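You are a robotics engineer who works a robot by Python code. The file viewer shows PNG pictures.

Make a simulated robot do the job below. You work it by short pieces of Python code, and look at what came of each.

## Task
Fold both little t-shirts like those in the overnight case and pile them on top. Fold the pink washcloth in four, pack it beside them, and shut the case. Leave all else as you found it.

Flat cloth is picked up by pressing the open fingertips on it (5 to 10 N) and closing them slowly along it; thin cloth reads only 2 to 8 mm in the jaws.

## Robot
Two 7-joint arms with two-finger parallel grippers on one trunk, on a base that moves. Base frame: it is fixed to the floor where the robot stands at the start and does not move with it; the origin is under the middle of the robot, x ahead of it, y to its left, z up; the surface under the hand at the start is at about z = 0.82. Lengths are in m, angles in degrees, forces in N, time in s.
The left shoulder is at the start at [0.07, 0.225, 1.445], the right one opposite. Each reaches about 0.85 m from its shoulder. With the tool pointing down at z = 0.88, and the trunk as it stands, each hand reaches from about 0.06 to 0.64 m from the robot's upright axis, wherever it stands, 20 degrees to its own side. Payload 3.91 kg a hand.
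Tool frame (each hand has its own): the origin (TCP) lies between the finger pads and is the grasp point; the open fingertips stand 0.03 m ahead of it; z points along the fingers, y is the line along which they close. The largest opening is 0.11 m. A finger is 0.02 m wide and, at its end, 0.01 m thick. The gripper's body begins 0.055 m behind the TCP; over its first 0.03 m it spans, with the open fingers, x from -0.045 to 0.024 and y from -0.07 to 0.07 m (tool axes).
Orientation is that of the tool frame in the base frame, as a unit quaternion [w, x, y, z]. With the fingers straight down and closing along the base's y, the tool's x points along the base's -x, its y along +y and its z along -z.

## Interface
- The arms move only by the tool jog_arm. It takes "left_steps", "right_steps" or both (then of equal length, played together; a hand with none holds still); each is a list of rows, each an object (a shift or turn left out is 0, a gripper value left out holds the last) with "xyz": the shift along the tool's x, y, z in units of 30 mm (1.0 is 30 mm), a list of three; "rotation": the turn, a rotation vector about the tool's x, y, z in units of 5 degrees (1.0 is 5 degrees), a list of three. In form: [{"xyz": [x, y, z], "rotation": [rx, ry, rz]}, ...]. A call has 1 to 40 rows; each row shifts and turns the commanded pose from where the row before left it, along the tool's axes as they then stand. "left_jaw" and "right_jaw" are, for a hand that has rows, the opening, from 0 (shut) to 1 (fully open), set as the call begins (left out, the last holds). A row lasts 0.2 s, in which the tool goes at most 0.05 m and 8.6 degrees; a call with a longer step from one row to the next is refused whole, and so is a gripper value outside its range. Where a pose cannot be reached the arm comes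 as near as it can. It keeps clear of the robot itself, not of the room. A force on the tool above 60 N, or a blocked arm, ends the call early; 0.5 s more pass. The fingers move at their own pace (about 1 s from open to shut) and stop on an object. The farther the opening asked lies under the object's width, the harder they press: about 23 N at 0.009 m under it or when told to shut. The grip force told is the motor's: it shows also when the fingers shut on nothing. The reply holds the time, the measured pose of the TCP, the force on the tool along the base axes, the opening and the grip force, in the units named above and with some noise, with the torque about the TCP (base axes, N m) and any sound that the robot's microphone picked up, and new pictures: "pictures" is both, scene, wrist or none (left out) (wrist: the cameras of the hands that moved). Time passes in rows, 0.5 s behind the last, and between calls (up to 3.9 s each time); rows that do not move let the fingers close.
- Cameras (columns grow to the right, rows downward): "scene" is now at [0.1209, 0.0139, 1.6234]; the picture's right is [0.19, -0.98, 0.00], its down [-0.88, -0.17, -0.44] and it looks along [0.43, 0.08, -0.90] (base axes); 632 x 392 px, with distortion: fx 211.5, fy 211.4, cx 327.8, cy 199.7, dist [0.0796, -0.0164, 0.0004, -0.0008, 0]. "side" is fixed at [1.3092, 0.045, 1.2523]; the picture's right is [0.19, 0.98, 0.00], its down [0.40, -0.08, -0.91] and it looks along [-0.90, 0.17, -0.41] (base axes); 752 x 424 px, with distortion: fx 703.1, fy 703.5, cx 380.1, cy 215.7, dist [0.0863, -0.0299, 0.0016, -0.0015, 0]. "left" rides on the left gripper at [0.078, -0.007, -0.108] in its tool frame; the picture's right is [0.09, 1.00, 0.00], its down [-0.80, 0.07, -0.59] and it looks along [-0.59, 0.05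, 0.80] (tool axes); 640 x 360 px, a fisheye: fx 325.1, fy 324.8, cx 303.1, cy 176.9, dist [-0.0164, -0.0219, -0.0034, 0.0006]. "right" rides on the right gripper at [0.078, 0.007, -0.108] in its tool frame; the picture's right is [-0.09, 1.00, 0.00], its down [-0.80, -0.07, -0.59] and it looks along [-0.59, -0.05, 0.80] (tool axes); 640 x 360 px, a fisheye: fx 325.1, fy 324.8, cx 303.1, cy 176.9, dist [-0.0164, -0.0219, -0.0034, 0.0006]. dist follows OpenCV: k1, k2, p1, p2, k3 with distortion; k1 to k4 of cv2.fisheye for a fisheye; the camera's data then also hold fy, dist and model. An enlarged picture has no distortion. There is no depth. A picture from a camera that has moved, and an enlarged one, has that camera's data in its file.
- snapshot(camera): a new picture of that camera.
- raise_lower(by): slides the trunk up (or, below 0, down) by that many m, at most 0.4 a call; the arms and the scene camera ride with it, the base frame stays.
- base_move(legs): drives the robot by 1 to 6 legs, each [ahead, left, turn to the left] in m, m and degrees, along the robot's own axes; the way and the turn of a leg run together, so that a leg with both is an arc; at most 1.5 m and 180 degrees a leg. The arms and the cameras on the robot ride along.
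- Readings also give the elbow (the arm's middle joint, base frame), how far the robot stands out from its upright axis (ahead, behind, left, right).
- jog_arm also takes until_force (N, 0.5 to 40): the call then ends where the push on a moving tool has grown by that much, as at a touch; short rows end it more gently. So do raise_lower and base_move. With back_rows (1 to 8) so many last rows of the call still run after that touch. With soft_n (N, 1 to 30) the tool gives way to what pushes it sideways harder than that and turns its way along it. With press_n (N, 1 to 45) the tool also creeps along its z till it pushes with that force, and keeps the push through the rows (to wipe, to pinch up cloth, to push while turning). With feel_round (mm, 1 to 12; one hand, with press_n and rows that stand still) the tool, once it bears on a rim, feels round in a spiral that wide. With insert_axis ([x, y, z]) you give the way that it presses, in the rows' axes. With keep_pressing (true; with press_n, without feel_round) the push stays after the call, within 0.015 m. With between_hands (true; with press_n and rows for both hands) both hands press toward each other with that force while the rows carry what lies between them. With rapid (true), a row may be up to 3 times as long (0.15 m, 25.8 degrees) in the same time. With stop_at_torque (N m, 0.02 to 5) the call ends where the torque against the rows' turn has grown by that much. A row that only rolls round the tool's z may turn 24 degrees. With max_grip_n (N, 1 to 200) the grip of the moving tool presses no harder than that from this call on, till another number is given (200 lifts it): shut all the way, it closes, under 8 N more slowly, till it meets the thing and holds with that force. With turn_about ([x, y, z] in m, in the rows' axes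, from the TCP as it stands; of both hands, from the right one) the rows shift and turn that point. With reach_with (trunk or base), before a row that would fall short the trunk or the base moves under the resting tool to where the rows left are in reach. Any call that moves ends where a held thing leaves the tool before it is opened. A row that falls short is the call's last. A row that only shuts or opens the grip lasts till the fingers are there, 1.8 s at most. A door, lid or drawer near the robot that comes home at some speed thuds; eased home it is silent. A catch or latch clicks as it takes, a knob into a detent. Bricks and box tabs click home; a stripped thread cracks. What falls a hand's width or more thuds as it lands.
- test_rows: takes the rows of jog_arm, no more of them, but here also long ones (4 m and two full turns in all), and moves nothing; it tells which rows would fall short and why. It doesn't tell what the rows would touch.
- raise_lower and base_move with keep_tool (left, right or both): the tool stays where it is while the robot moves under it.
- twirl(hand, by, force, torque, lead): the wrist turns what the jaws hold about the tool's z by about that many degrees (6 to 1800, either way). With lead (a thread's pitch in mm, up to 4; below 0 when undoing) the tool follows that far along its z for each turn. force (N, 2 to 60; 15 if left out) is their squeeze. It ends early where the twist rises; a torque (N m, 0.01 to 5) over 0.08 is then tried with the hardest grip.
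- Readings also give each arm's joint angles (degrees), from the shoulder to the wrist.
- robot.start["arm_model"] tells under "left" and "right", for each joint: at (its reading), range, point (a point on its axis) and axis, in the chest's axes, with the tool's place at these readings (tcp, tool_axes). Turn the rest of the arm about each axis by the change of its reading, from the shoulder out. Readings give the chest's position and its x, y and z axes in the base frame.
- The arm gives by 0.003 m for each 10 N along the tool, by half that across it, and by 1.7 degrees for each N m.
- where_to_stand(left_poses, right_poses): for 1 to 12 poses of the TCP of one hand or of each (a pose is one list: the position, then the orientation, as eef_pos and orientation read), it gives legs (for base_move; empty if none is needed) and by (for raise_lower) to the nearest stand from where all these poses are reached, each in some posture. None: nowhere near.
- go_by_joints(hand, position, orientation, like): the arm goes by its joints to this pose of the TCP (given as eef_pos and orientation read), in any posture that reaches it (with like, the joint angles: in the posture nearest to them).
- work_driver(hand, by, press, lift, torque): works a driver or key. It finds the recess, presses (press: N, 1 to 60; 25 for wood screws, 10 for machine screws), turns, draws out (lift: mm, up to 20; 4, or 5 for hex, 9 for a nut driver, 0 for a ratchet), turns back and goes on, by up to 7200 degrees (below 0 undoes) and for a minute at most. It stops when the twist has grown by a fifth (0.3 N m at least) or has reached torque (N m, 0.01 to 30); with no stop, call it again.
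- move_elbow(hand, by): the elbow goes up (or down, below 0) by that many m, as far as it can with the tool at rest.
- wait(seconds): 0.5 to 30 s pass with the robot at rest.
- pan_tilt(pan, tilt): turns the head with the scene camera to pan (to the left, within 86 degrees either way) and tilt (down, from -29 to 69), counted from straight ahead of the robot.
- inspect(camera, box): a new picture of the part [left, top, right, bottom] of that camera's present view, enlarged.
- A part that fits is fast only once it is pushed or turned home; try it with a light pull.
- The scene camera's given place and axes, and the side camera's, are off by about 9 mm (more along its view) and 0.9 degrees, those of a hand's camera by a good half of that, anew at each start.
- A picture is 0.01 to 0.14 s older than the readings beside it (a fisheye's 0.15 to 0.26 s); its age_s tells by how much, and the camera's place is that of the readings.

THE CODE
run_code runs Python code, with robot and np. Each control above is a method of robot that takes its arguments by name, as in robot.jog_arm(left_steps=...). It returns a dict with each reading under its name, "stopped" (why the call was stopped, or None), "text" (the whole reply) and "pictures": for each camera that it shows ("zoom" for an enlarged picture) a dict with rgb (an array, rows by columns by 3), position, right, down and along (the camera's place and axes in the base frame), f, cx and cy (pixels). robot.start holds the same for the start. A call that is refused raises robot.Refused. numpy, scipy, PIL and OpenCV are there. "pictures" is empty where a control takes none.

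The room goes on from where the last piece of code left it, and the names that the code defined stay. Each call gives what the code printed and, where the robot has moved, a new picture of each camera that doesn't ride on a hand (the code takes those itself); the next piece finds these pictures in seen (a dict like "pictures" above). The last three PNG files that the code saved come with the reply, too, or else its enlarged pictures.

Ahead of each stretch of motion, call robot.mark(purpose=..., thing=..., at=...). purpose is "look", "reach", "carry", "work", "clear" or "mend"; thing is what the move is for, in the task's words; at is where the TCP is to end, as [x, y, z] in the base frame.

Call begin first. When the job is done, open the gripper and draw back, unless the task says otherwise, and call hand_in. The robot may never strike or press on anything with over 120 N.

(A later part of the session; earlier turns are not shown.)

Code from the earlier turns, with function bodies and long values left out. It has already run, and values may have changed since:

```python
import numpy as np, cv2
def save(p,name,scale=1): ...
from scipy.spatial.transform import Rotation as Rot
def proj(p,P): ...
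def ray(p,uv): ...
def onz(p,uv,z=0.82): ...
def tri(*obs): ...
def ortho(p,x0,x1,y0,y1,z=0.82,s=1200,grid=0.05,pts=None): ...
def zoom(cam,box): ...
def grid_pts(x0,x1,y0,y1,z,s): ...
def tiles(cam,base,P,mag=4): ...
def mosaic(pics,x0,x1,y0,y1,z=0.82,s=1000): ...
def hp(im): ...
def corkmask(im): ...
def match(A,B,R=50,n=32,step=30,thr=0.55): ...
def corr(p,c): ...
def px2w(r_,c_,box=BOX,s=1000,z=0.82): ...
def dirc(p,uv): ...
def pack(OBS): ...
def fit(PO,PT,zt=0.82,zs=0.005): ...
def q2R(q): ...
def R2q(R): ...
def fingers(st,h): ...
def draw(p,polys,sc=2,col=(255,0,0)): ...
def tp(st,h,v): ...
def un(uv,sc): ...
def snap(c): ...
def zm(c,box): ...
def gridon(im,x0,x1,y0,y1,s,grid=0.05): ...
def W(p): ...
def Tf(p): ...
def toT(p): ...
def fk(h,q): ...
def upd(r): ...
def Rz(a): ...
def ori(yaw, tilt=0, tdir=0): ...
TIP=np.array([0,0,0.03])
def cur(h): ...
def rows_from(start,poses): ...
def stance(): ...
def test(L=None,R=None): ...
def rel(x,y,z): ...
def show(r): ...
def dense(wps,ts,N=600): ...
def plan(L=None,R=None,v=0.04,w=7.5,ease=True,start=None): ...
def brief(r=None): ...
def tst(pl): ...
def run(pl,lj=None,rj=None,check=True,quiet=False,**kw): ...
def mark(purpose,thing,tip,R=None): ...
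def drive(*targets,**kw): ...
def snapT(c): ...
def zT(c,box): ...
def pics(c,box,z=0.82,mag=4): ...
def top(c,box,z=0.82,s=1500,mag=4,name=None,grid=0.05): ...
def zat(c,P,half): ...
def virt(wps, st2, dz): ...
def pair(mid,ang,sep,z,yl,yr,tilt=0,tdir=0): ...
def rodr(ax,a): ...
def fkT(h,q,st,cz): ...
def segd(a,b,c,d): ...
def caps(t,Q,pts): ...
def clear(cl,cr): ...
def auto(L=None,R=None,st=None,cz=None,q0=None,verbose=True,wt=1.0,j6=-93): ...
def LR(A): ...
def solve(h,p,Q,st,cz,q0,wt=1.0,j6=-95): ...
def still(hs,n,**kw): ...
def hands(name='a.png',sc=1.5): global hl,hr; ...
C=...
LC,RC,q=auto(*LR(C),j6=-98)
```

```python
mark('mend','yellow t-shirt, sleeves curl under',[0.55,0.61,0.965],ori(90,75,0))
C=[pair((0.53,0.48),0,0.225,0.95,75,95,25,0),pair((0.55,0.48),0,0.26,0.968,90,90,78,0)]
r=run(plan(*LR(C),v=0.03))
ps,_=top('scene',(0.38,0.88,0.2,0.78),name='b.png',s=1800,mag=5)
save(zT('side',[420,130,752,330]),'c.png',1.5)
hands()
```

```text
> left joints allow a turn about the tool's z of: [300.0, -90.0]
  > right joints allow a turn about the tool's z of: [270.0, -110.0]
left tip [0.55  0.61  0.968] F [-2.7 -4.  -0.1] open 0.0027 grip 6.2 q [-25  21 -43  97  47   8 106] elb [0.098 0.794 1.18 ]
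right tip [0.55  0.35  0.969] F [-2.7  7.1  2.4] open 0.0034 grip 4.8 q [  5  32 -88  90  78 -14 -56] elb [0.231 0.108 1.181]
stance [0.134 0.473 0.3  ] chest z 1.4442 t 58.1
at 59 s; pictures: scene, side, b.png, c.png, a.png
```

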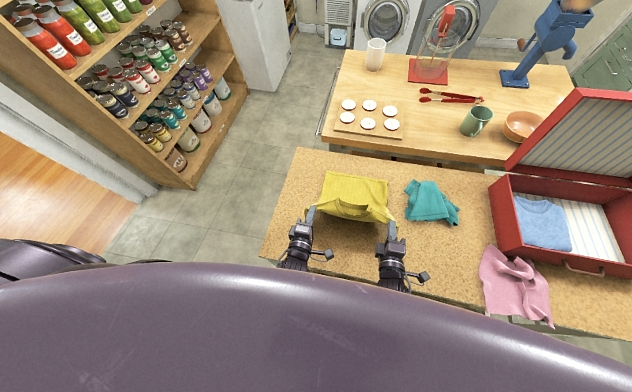

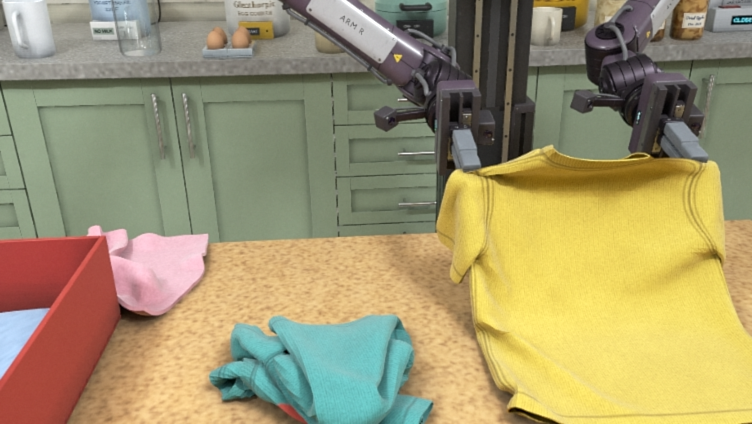

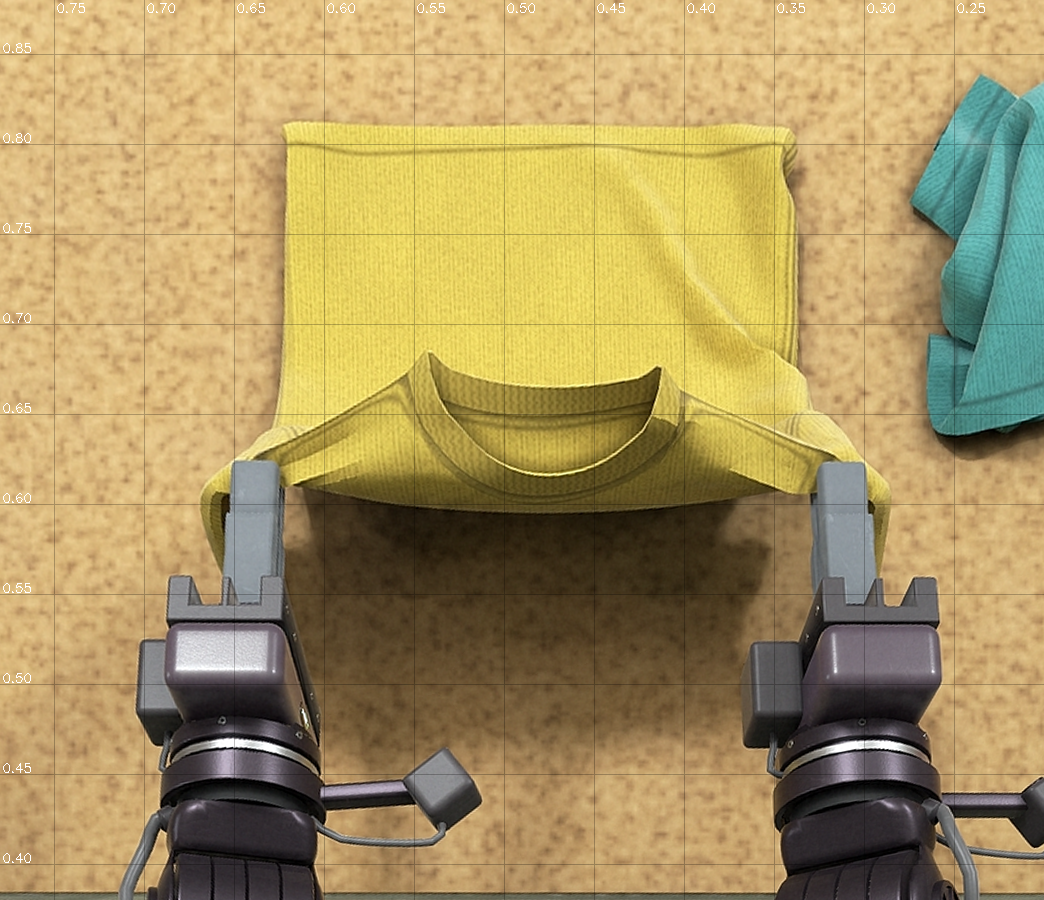

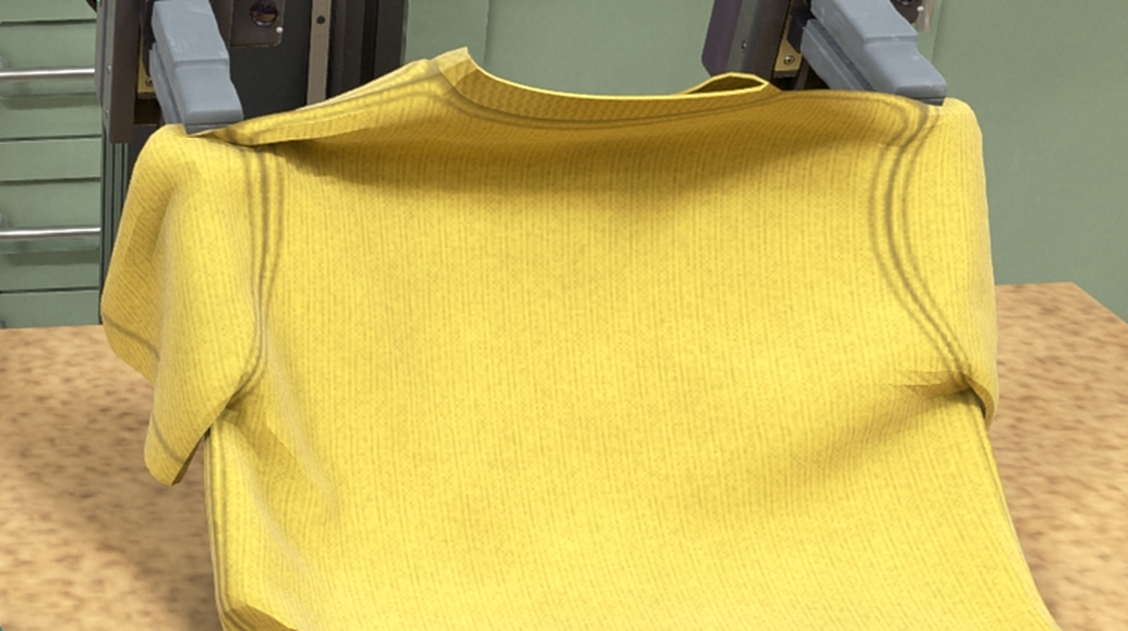

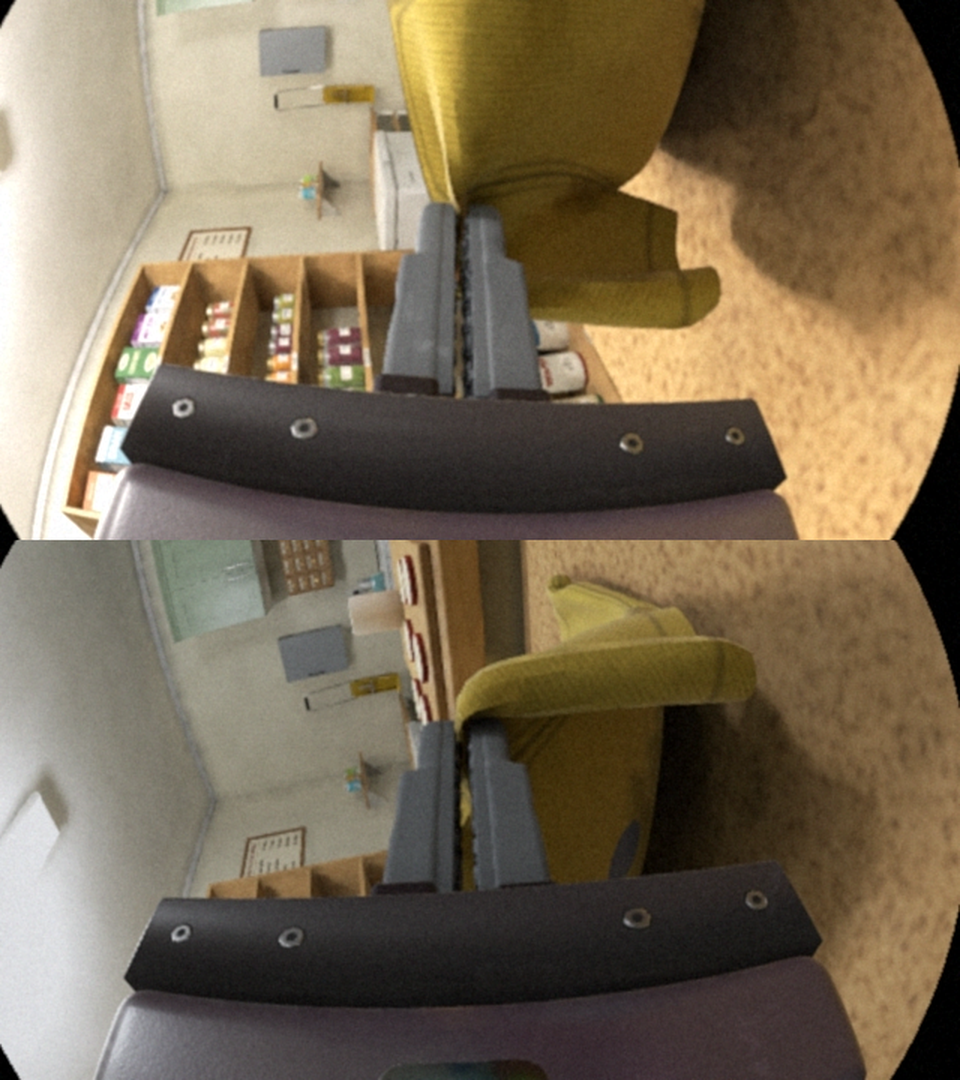

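```python
def Rx(a): return Rot.from_euler('x',a,degrees=True).as_matrix()
def pairr(mid,sep,z,tilt,roll,yl=90,yr=90):
    a,b=pair(mid,0,sep,z,yl,yr,tilt,0)
    return (a[0],a[1]@Rz(roll)),(b[0],b[1]@Rz(-roll))
GP=np.array([[x,y,z] for x in(-.045,.024) for y in(-.07,.07) for z in(-.055,-.085)]+[[x,y,z] for x in(.06,.098) for y in(-.025,.025) for z in(-.10,-.14)]+[[x,y,z] for x in(-.04,.04) for y in(-.04,.04) for z in(-.12,-.22)])
def lowest(p,Q):
    P=(np.asarray(p)-Q@TIP)+GP@Q.T; on=P[:,0]>0.375
    return P[on,2].min() if on.any() else 9
C=[pairr((0.54,0.48),0.256,0.962,75,45),pairr((0.525,0.48),0.25,0.938,72,45),pairr((0.51,0.48),0.21,0.915,66,42),pairr((0.49,0.48),0.185,0.888,58,35),pairr((0.47,0.48),0.19,0.858,46,20),pairr((0.445,0.48),0.259,0.835,35,0)]
LC,RC,q=auto(*LR(C),j6=-98)
print([(round(lowest(*a),3),round(lowest(*b),3)) for a,b in C], C[0][0][1][:,0],C[0][1][1][:,0])
print(tst(plan(*LR(C))))
r=run(plan(*LR(C[:1]),v=0.03))
save(zT('side',[420,130,752,330]),'c.png',1.5)
hands()
```

```text
0  l e0.000 dev  0 q[-35  10 -27 100  29  11  50] elbz 1.19 r e0.000 dev  1 q[ -21   23  -50   97   52    2 -117] elbz 1.18 clr 0.128
1  l e0.000 dev  0 q[-40  -2 -16  98  14  13  41] elbz 1.20 r e0.000 dev  0 q[ -36    6  -26   97   27   12 -132] elbz 1.19 clr 0.121
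2  l e0.000 dev  0 q[-41  -6 -15  97  13   9  40] elbz 1.21 r e0.000 dev  0 q[ -40   -6  -18   96   16   10 -140] elbz 1.20 clr 0.085
3  l e0.000 dev  0 q[-41  -6 -18  97  16   2  47] elbz 1.21 r e0.000 dev  0 q[ -40   -6  -20   96   19    3 -133] elbz 1.20 clr 0.067
4  l e0.000 dev  0 q[-40  -6 -18  98  18 -11  61] elbz 1.21 r e0.000 dev  0 q[ -40   -6  -21   97   21  -11 -118] elbz 1.20 clr 0.056
5  l e0.000 dev  0 q[-41  -6 -12 100  14 -24  81] elbz 1.21 r e0.000 dev  0 q[-41  -6 -15 100  17 -23 -99] elbz 1.21 clr 0.112
[(np.float64(0.912), np.float64(0.905)), (np.float64(0.901), np.float64(0.887)), (np.float64(0.887), np.float64(0.875)), (np.float64(0.873), np.float64(0.896)), (np.float64(0.95), np.float64(0.953)), (np.float64(0.945), np.float64(0.945))] [-0.183 -0.707 -0.683] [ 0.183 -0.707  0.683]
every row is in reach
  > left joints allow a turn about the tool's z of: [250.0, -130.0]
  > right joints allow a turn about the tool's z of: [310.0, -70.0]
left tip [0.541 0.608 0.962] F [-3.3 -2.6  1.3] open 0.0027 grip 6.1 q [-22  25 -51  97  53   2  65] elb [0.116 0.813 1.18 ]
right tip [0.541 0.352 0.962] F [-2.8  5.1  1.9] open 0.0034 grip 5.1 q [  -2   32  -79   93   72  -12 -106] elb [0.2   0.111 1.178]
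stance [0.134 0.473 0.3  ] chest z 1.444 t 60.6
at 61 s; pictures: scene, side, c.png, a.png
```

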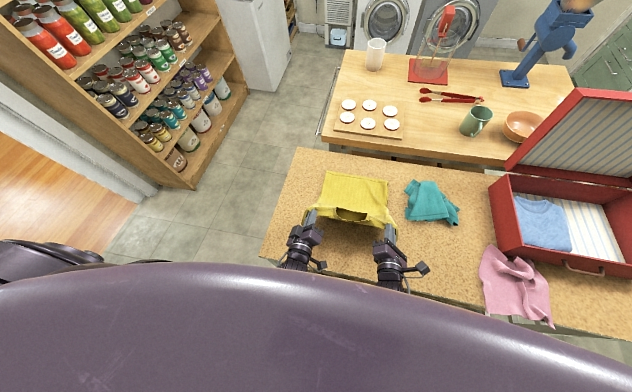

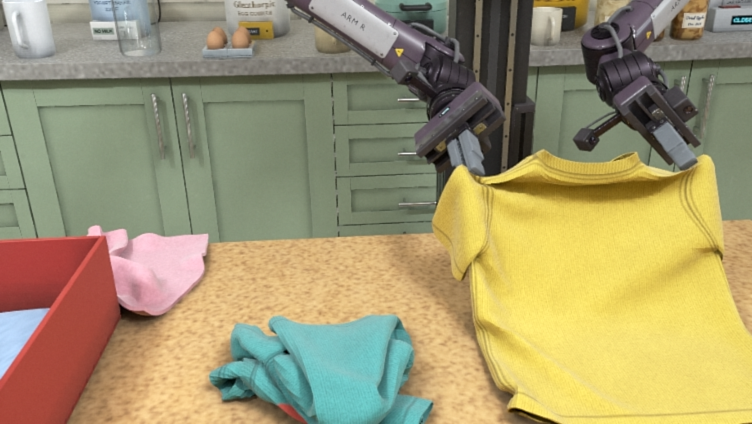

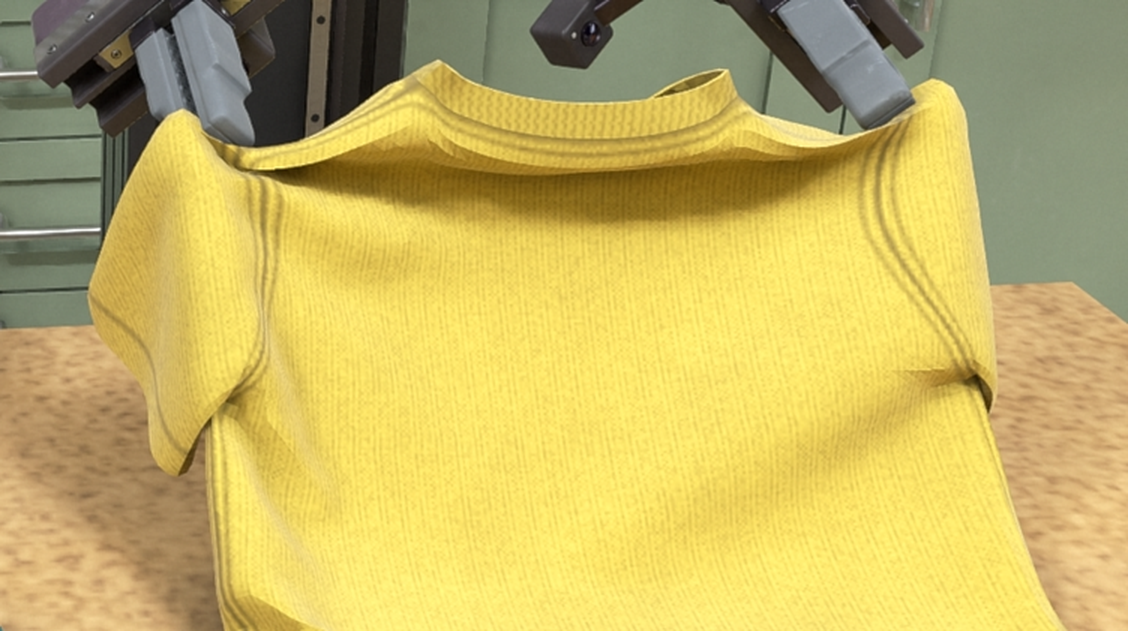

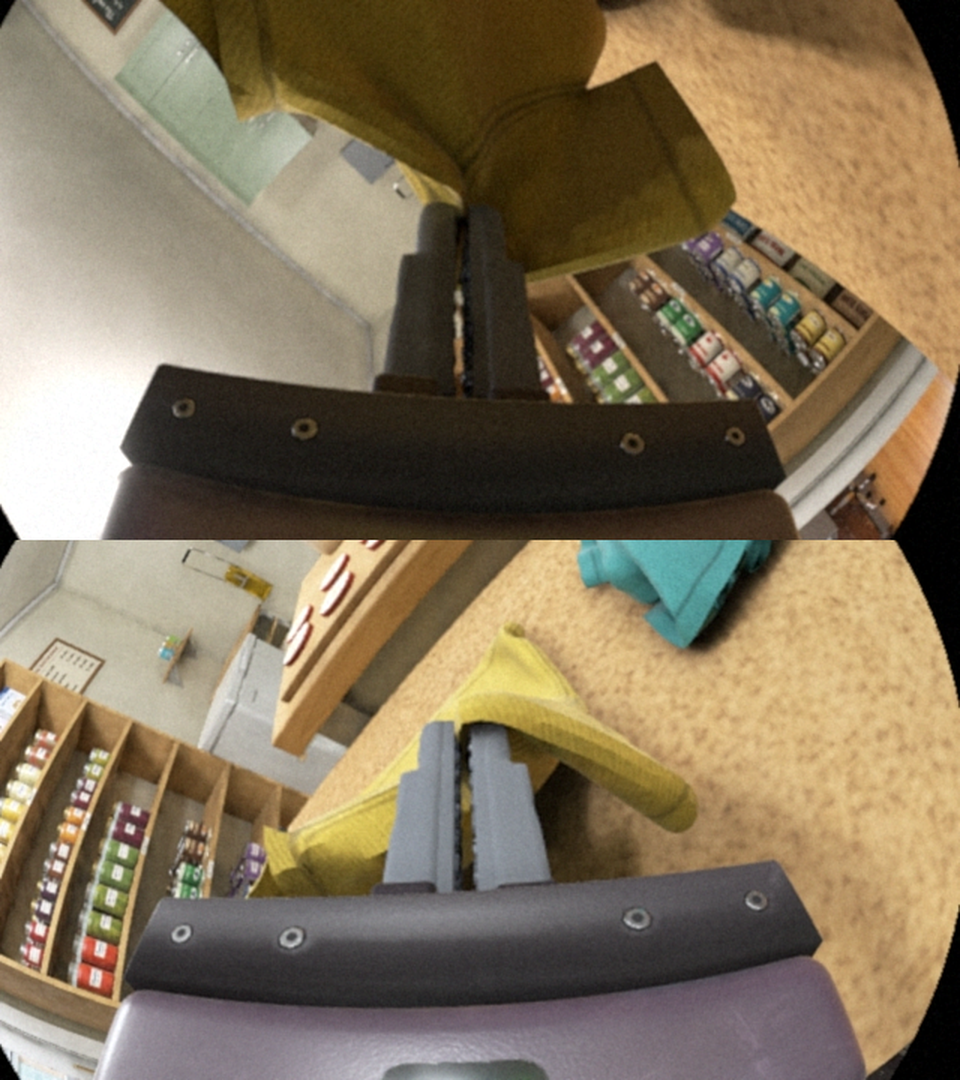

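```python
C=[pairr((0.528,0.48),0.258,0.935,72,45),pairr((0.52,0.48),0.21,0.92,69,45),pairr((0.51,0.48),0.155,0.895,64,45)]
LC,RC,q=auto(*LR(C),j6=-98)
print([(round(lowest(*a),3),round(lowest(*b),3)) for a,b in C])
r=run(plan(*LR(C),v=0.02))
save(zT('side',[420,160,752,360]),'c.png',1.5)
ps,_=top('scene',(0.38,0.88,0.2,0.78),name='b.png',s=1800,mag=5)
hands()
```

```text
0  l e0.000 dev  0 q[-35   9 -26  97  27  11  50] elbz 1.19 r e0.000 dev  0 q[ -28   16  -39   95   42    6 -122] elbz 1.18 clr 0.130
1  l e0.000 dev  0 q[-39  -5 -17  96  14  12  38] elbz 1.20 r e0.000 dev  0 q[ -37   -1  -23   95   22   12 -138] elbz 1.19 clr 0.081
2  l e0.000 dev  0 q[-37  -6 -20  92  18   9  38] elbz 1.20 r e0.000 dev  0 q[ -36   -6  -23   91   21    9 -141] elbz 1.19 clr 0.027
[(np.float64(0.892), np.float64(0.884)), (np.float64(0.888), np.float64(0.875)), (np.float64(0.873), np.float64(0.859))]
  > left joints allow a turn about the tool's z of: [260.0, -130.0]
  > right joints allow a turn about the tool's z of: [270.0, -80.0]
left tip [0.51  0.557 0.895] F [-3.1 -1.   0.2] open 0.0027 grip 6.3 q [-21  16 -53  88  52  -4  63] elb [0.115 0.769 1.166]
right tip [0.51  0.403 0.895] F [-3.7  4.3  0.5] open 0.003 grip 4.7 q [  -4   22  -78   84   68  -18 -105] elb [0.19  0.156 1.159]
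stance [0.134 0.473 0.3  ] chest z 1.4436 t 63.0
at 63 s; pictures: scene, side, c.png, b.png, a.png
```

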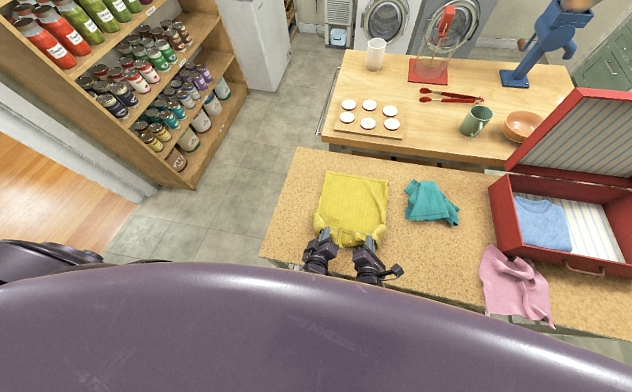

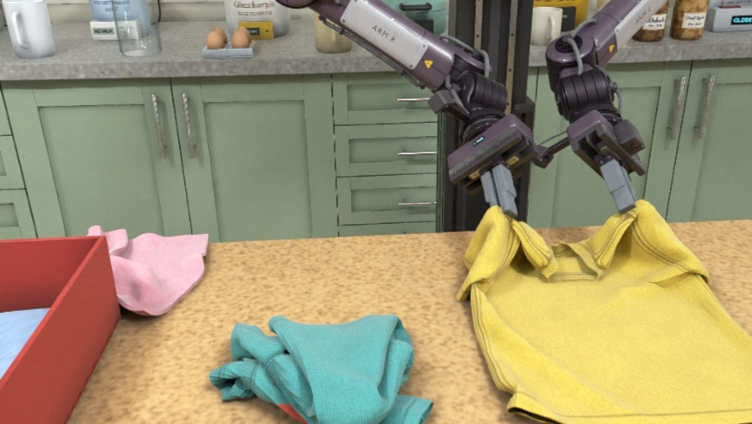

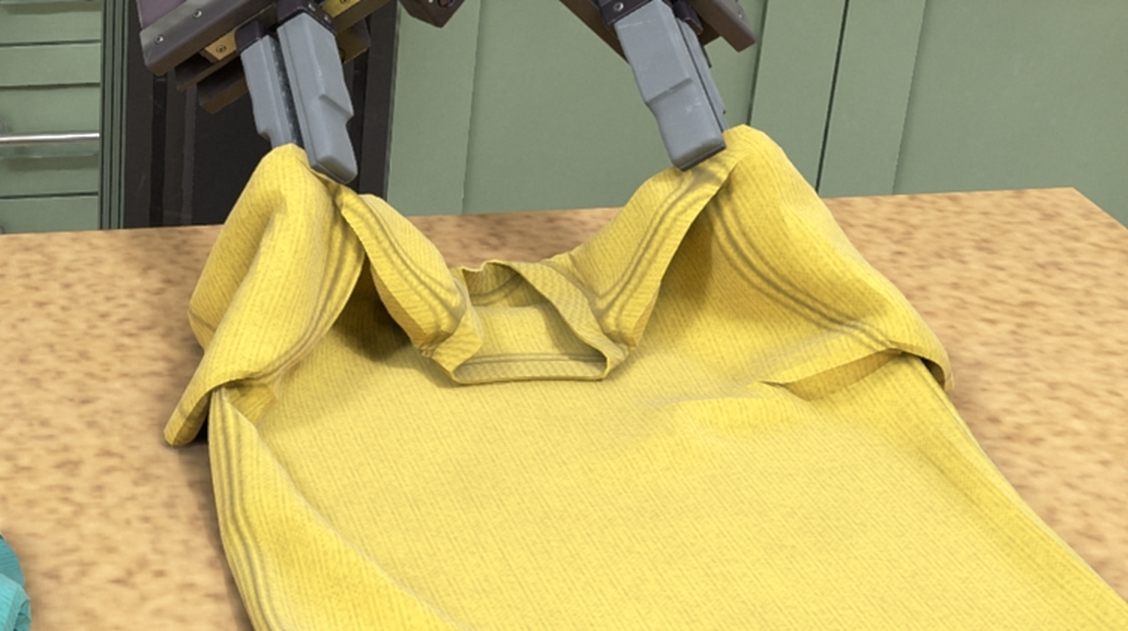

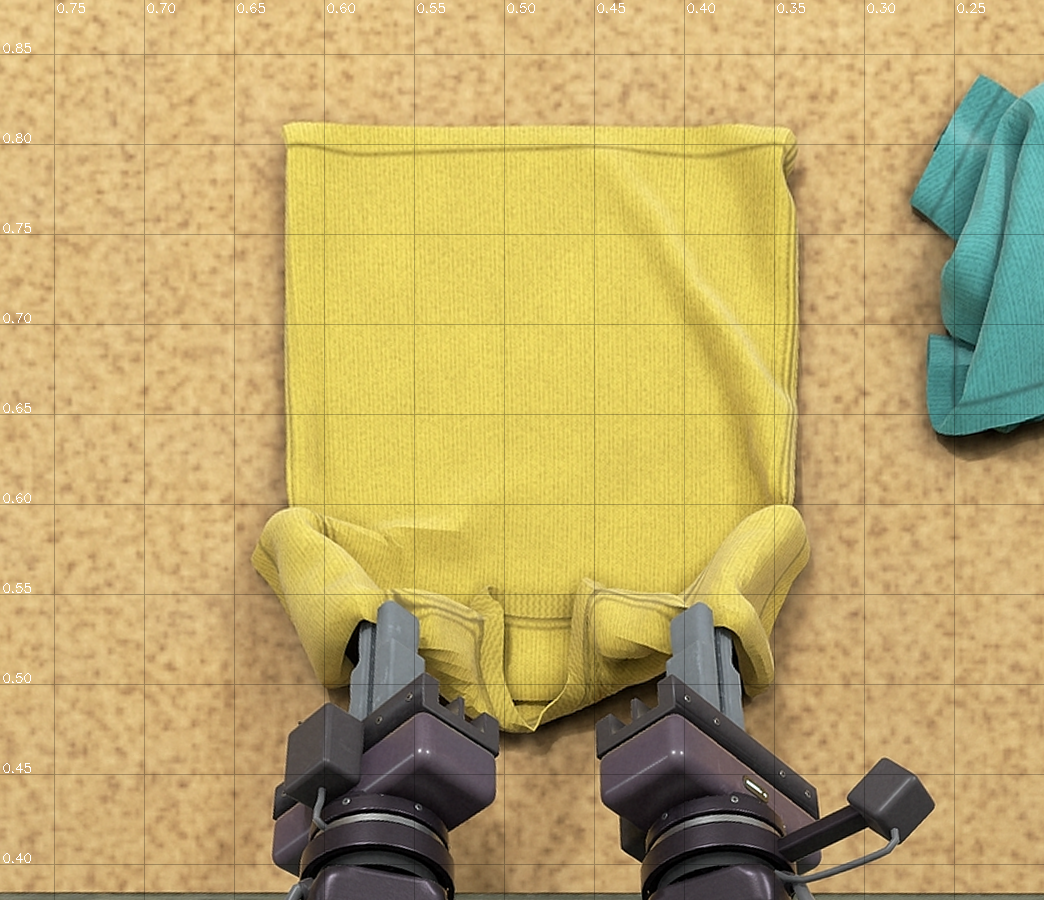

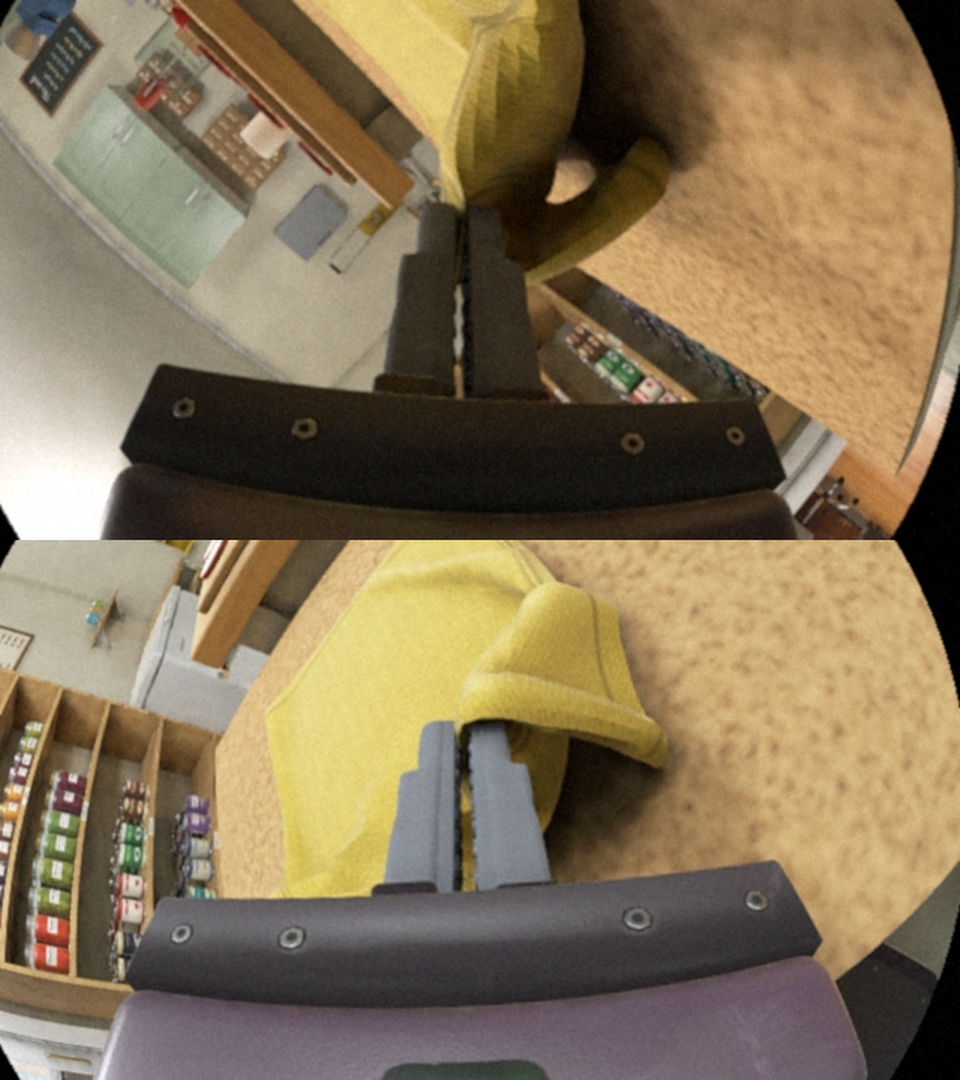

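```python
mark('work','yellow t-shirt, lay it face down',[0.45,0.61,0.833],ori(90,40,0))
C=[pairr((0.495,0.48),0.158,0.872,58,40),pairr((0.478,0.48),0.165,0.848,50,30)]
LC,RC,q=auto(*LR(C),j6=-98)
print([(round(lowest(*a),3),round(lowest(*b),3)) for a,b in C])
r=run(plan(*LR(C),v=0.015))
ps,_=top('scene',(0.38,0.88,0.2,0.78),name='b.png',s=1800,mag=5)
hands()
```

```text
0  l e0.000 dev  0 q[-34   2 -29  91  28   1  51] elbz 1.19 r e0.000 dev  0 q[ -27   10  -43   88   42   -4 -119] elbz 1.17 clr 0.036
1  l e0.000 dev  0 q[-38  -6 -20  92  19  -4  53] elbz 1.20 r e0.000 dev  0 q[ -37   -6  -23   91   23   -4 -126] elbz 1.19 clr 0.042
[(np.float64(0.858), np.float64(0.847)), (np.float64(0.873), np.float64(0.865))]
  > left joints allow a turn about the tool's z of: [310.0, -110.0]
  > right joints allow a turn about the tool's z of: [210.0, -130.0]
left tip [0.478 0.563 0.848] F [-1.7 -1.6  1. ] open 0.0027 grip 6.6 q [-24  15 -47  90  43 -15  76] elb [0.097 0.766 1.171]
right tip [0.478 0.397 0.849] F [-1.8  3.8  1. ] open 0.003 grip 5.2 q [ -8  24 -72  87  57 -26 -89] elb [0.172 0.146 1.164]
stance [0.134 0.473 0.3  ] chest z 1.4436 t 65.4
at 65 s; pictures: scene, side, b.png, a.png
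```

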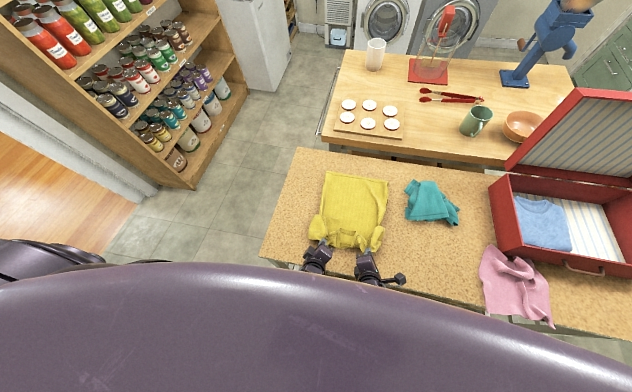

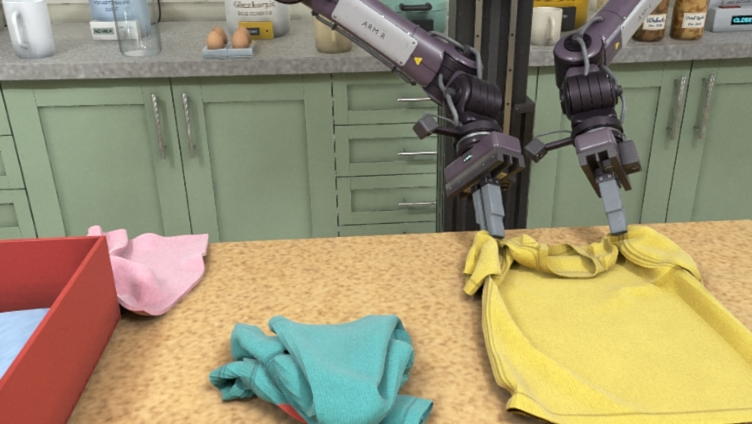

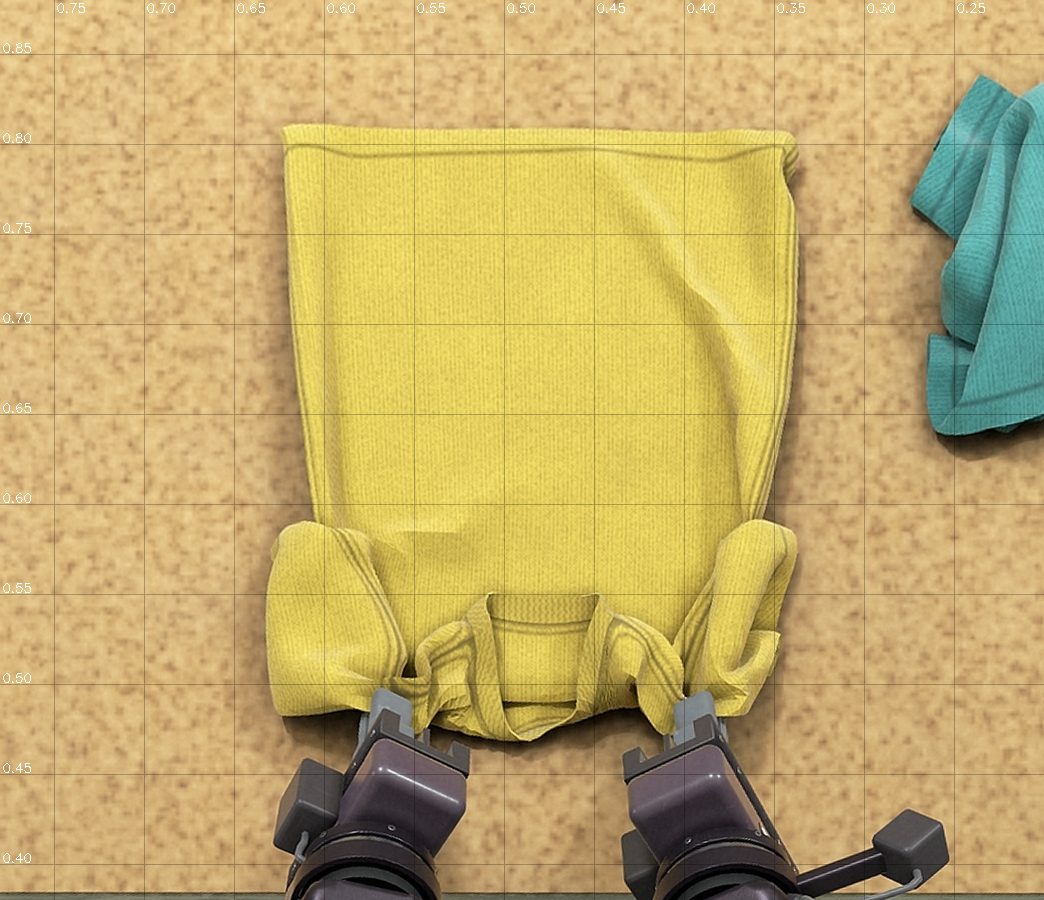

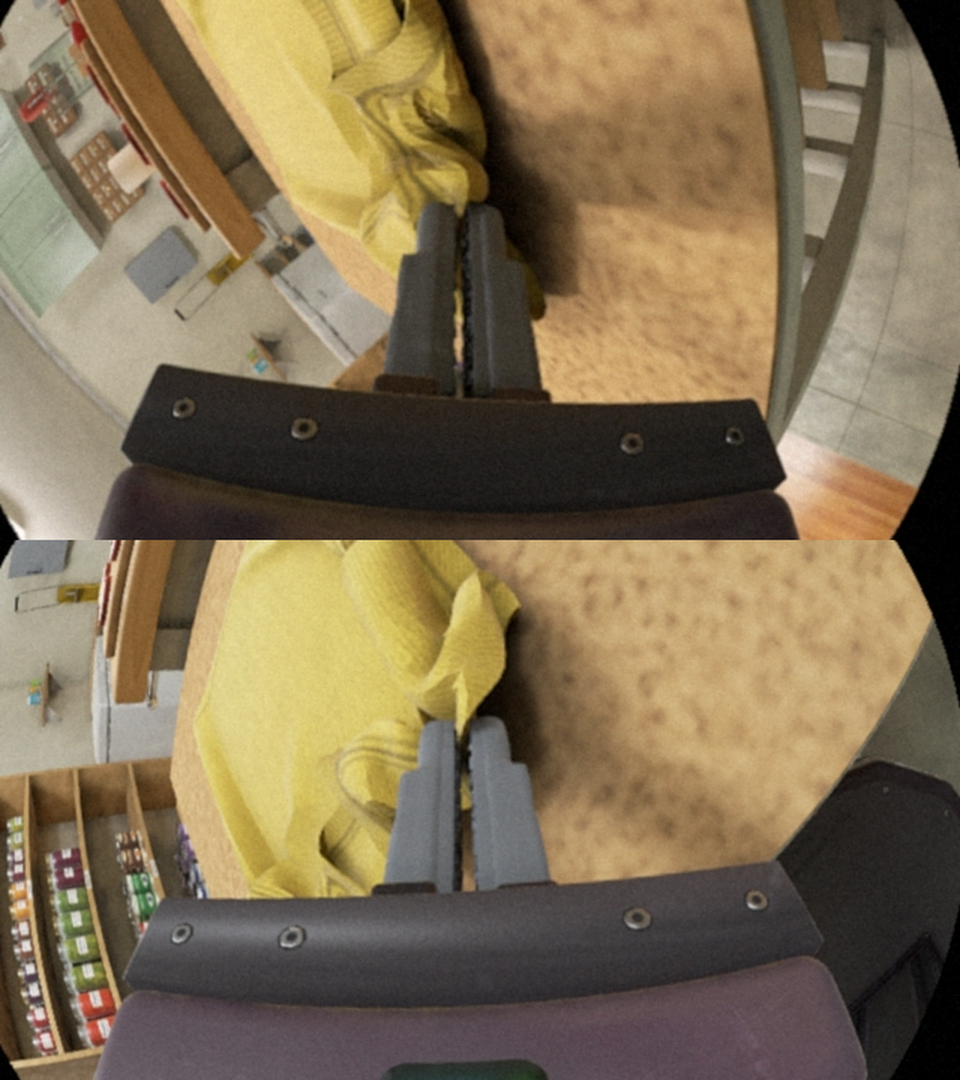

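```python
C=[pairr((0.462,0.48),0.22,0.852,58,15),pairr((0.447,0.48),0.262,0.848,66,0),pairr((0.44,0.48),0.262,0.836,62,0)]
LC,RC,q=auto(*LR(C),j6=-98)
pl=plan(*LR(C),v=0.015); print([round(lowest(*a),3) for a in pl['left']]); print(tst(pl))
```

```text
0  l e0.000 dev  0 q[-39   2 -23  90  23   7  77] elbz 1.20 r e0.000 dev  0 q[-33  10 -36  88  36   2 -94] elbz 1.19 clr 0.080
1  l e0.000 dev  0 q[-42  -5 -10  85   8  23  85] elbz 1.21 r e0.000 dev  0 q[-41  -3 -16  84  16  23 -91] elbz 1.20 clr 0.114
2  l e0.000 dev  0 q[-43  -6  -9  85   7  19  84] elbz 1.21 r e0.000 dev  0 q[-42  -6 -12  84  11  19 -95] elbz 1.21 clr 0.114
[np.float64(0.87), np.float64(0.947), np.float64(0.949), np.float64(0.95), np.float64(0.948), np.float64(0.943), np.float64(0.938)]
every row is in reach
at 65 s; pictures: scene, side
```

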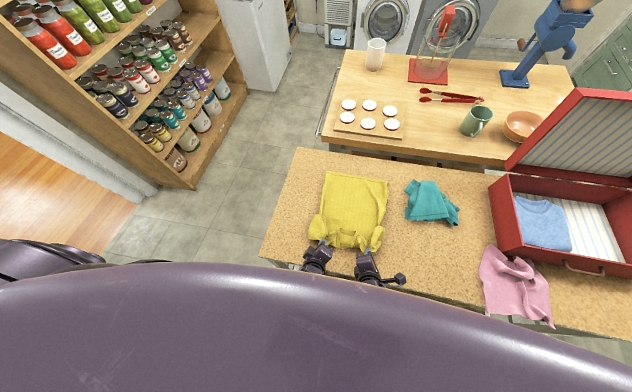

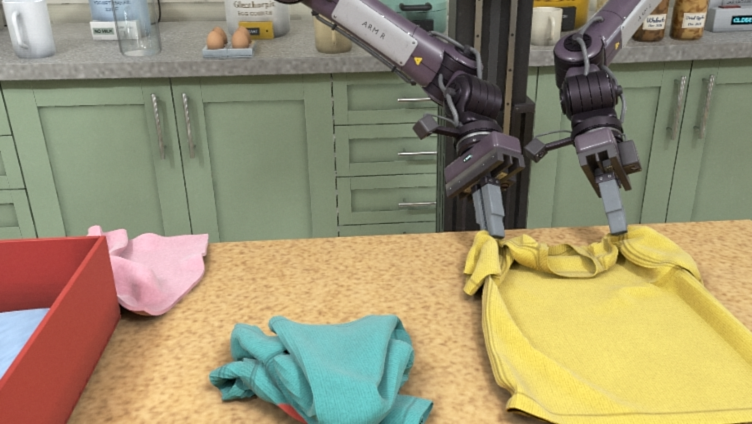

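```python
C[-1]=pairr((0.44,0.48),0.262,0.84,62,0)
r=run(plan(*LR(C),v=0.015))
ps,_=top('scene',(0.38,0.88,0.2,0.78),name='b.png',s=1800,mag=5)
save(zT('side',[420,190,752,370]),'c.png',1.5)
hands()
```

```text
> left joints allow a turn about the tool's z of: [310.0, -90.0]
  > right joints allow a turn about the tool's z of: [270.0, -130.0]
left tip [0.44  0.611 0.84 ] F [-2.9 -3.1  1.4] open 0.0027 grip 5.9 q [-32  15 -41  82  43  10 110] elb [0.062 0.767 1.189]
right tip [0.439 0.35  0.84 ] F [-0.7  5.4  1.6] open 0.0034 grip 4.7 q [-16  24 -70  78  63  -5 -54] elb [0.134 0.146 1.172]
stance [0.134 0.473 0.3  ] chest z 1.4441 t 67.3
at 68 s; pictures: scene, side, b.png, c.png, a.png
```

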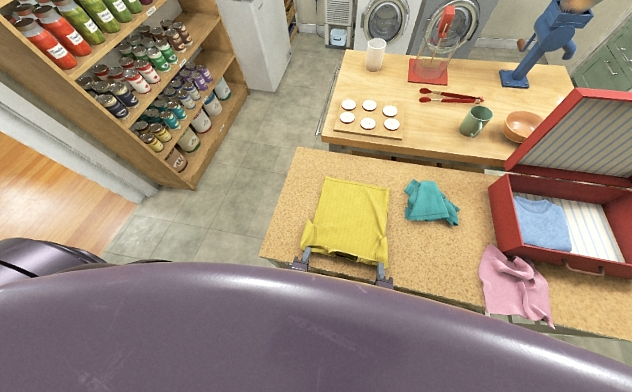

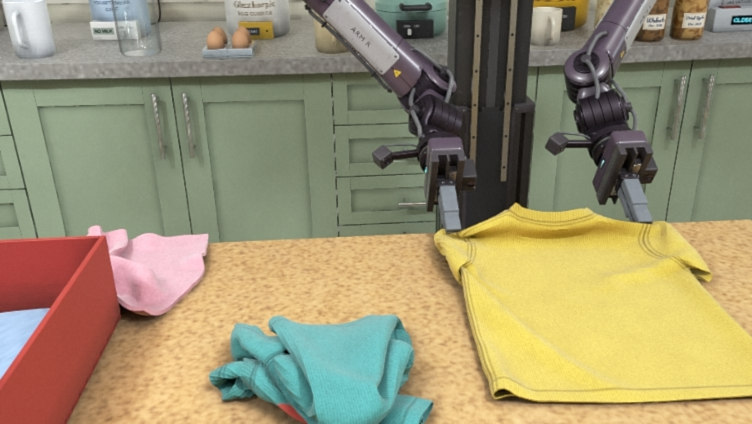

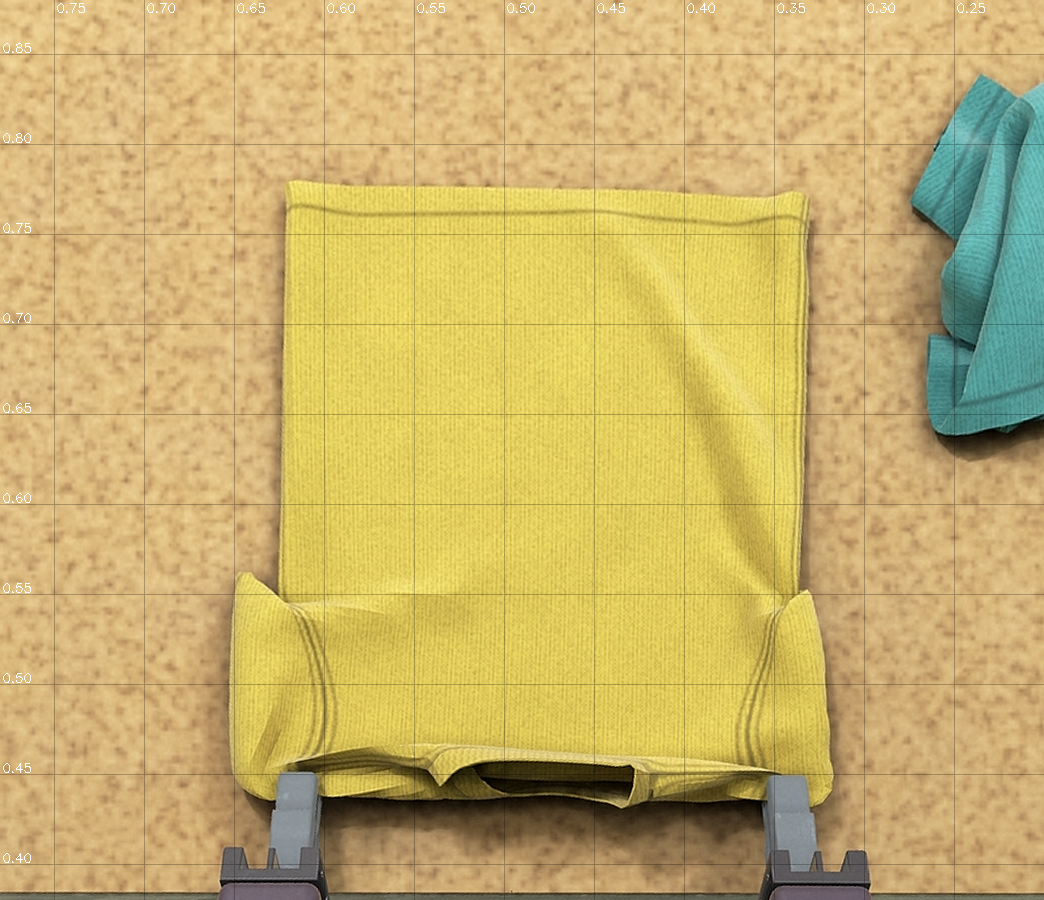

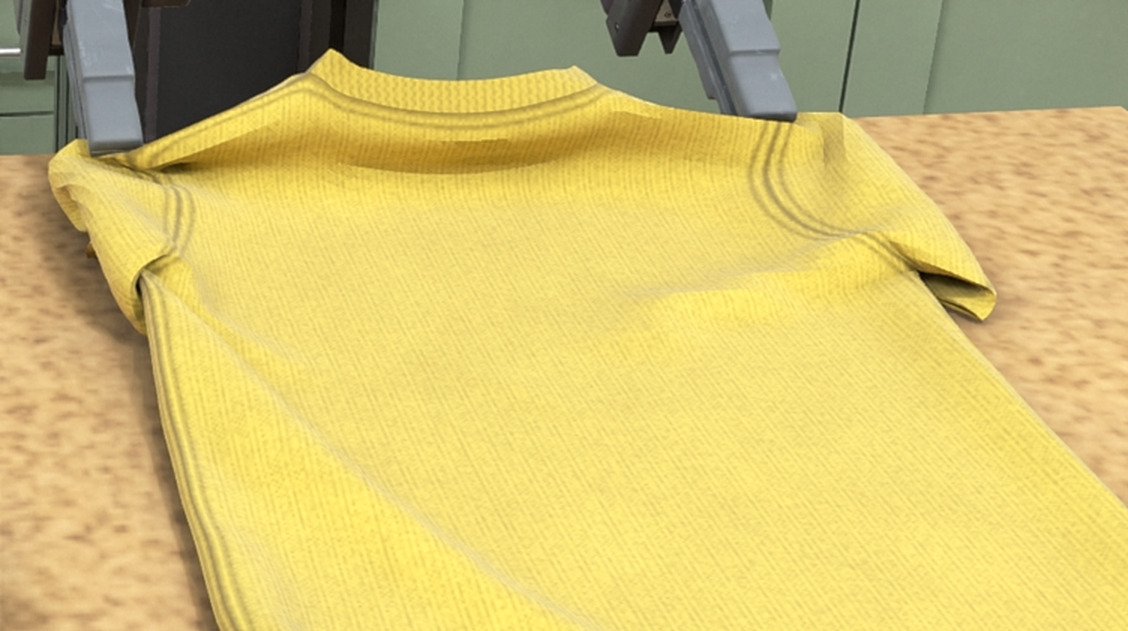

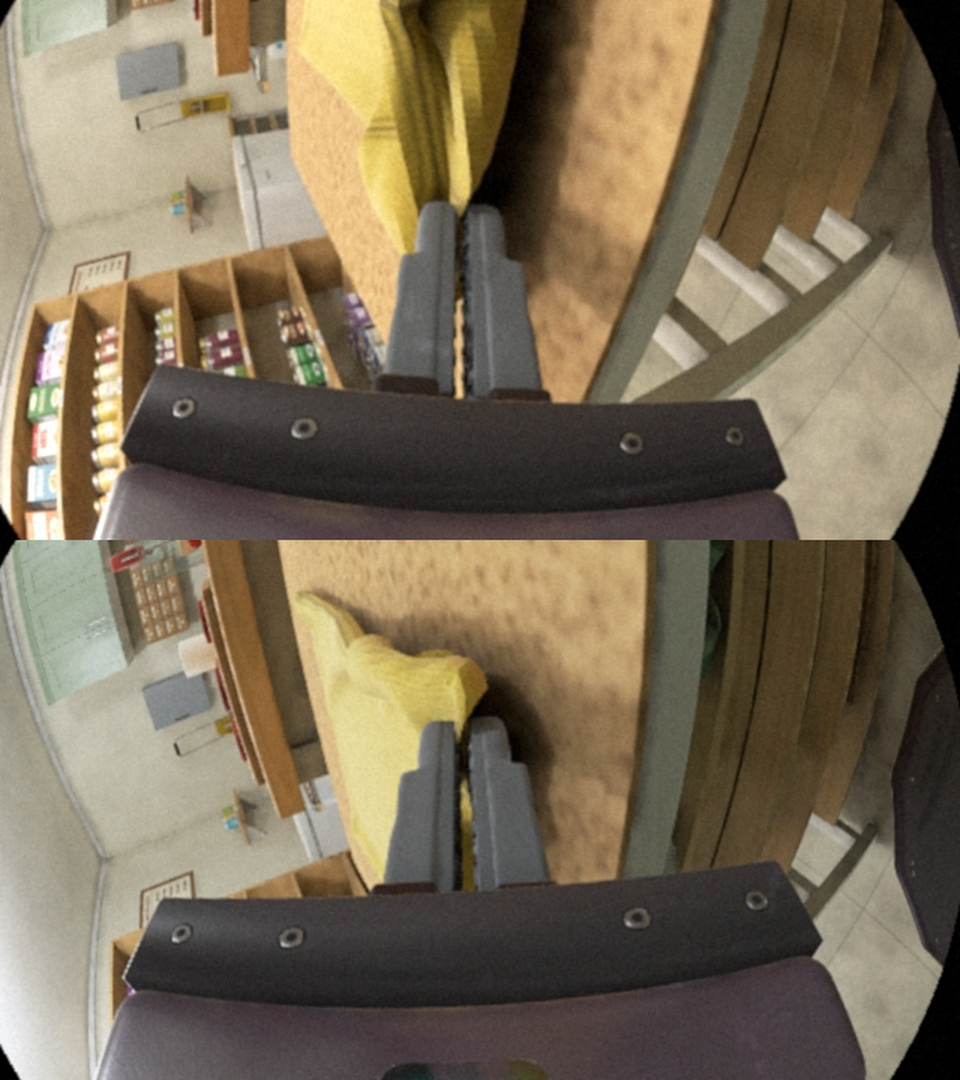

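```python
def back(h,d,up=0):
    p,Q=cur(h); return (p-Q[:,2]*d+np.array([0,0,up]),Q)
mark('clear','yellow t-shirt',back('left',0.045)[0],cur('left')[1])
pl=plan([back('left',0.045)],[back('right',0.045)],v=0.015)
for h in pl: pl[h]=[cur(h)]*3+pl[h]
r=run(pl,lj=0.18,rj=0.18)
ps,_=top('scene',(0.38,0.88,0.2,0.78),name='b.png',s=1800,mag=5)
save(zT('side',[420,190,752,370]),'c.png',1.5)
hands()
```

```text
> left joints allow a turn about the tool's z of: [300.0, -90.0]
  > right joints allow a turn about the tool's z of: [270.0, -120.0]
left tip [0.399 0.61  0.862] F [-3.2 -1.4  0. ] open 0.0198 grip 0.1 q [-39  18 -42  88  46  12 109] elb [0.035 0.779 1.21 ]
right tip [0.401 0.349 0.861] F [-2.8  4.9  0.2] open 0.0201 grip 0.0 q [-21  27 -71  83  68  -4 -57] elb [0.113 0.133 1.183]
stance [0.134 0.473 0.3  ] chest z 1.4441 t 70.7
at 71 s; pictures: scene, side, b.png, c.png, a.png
```

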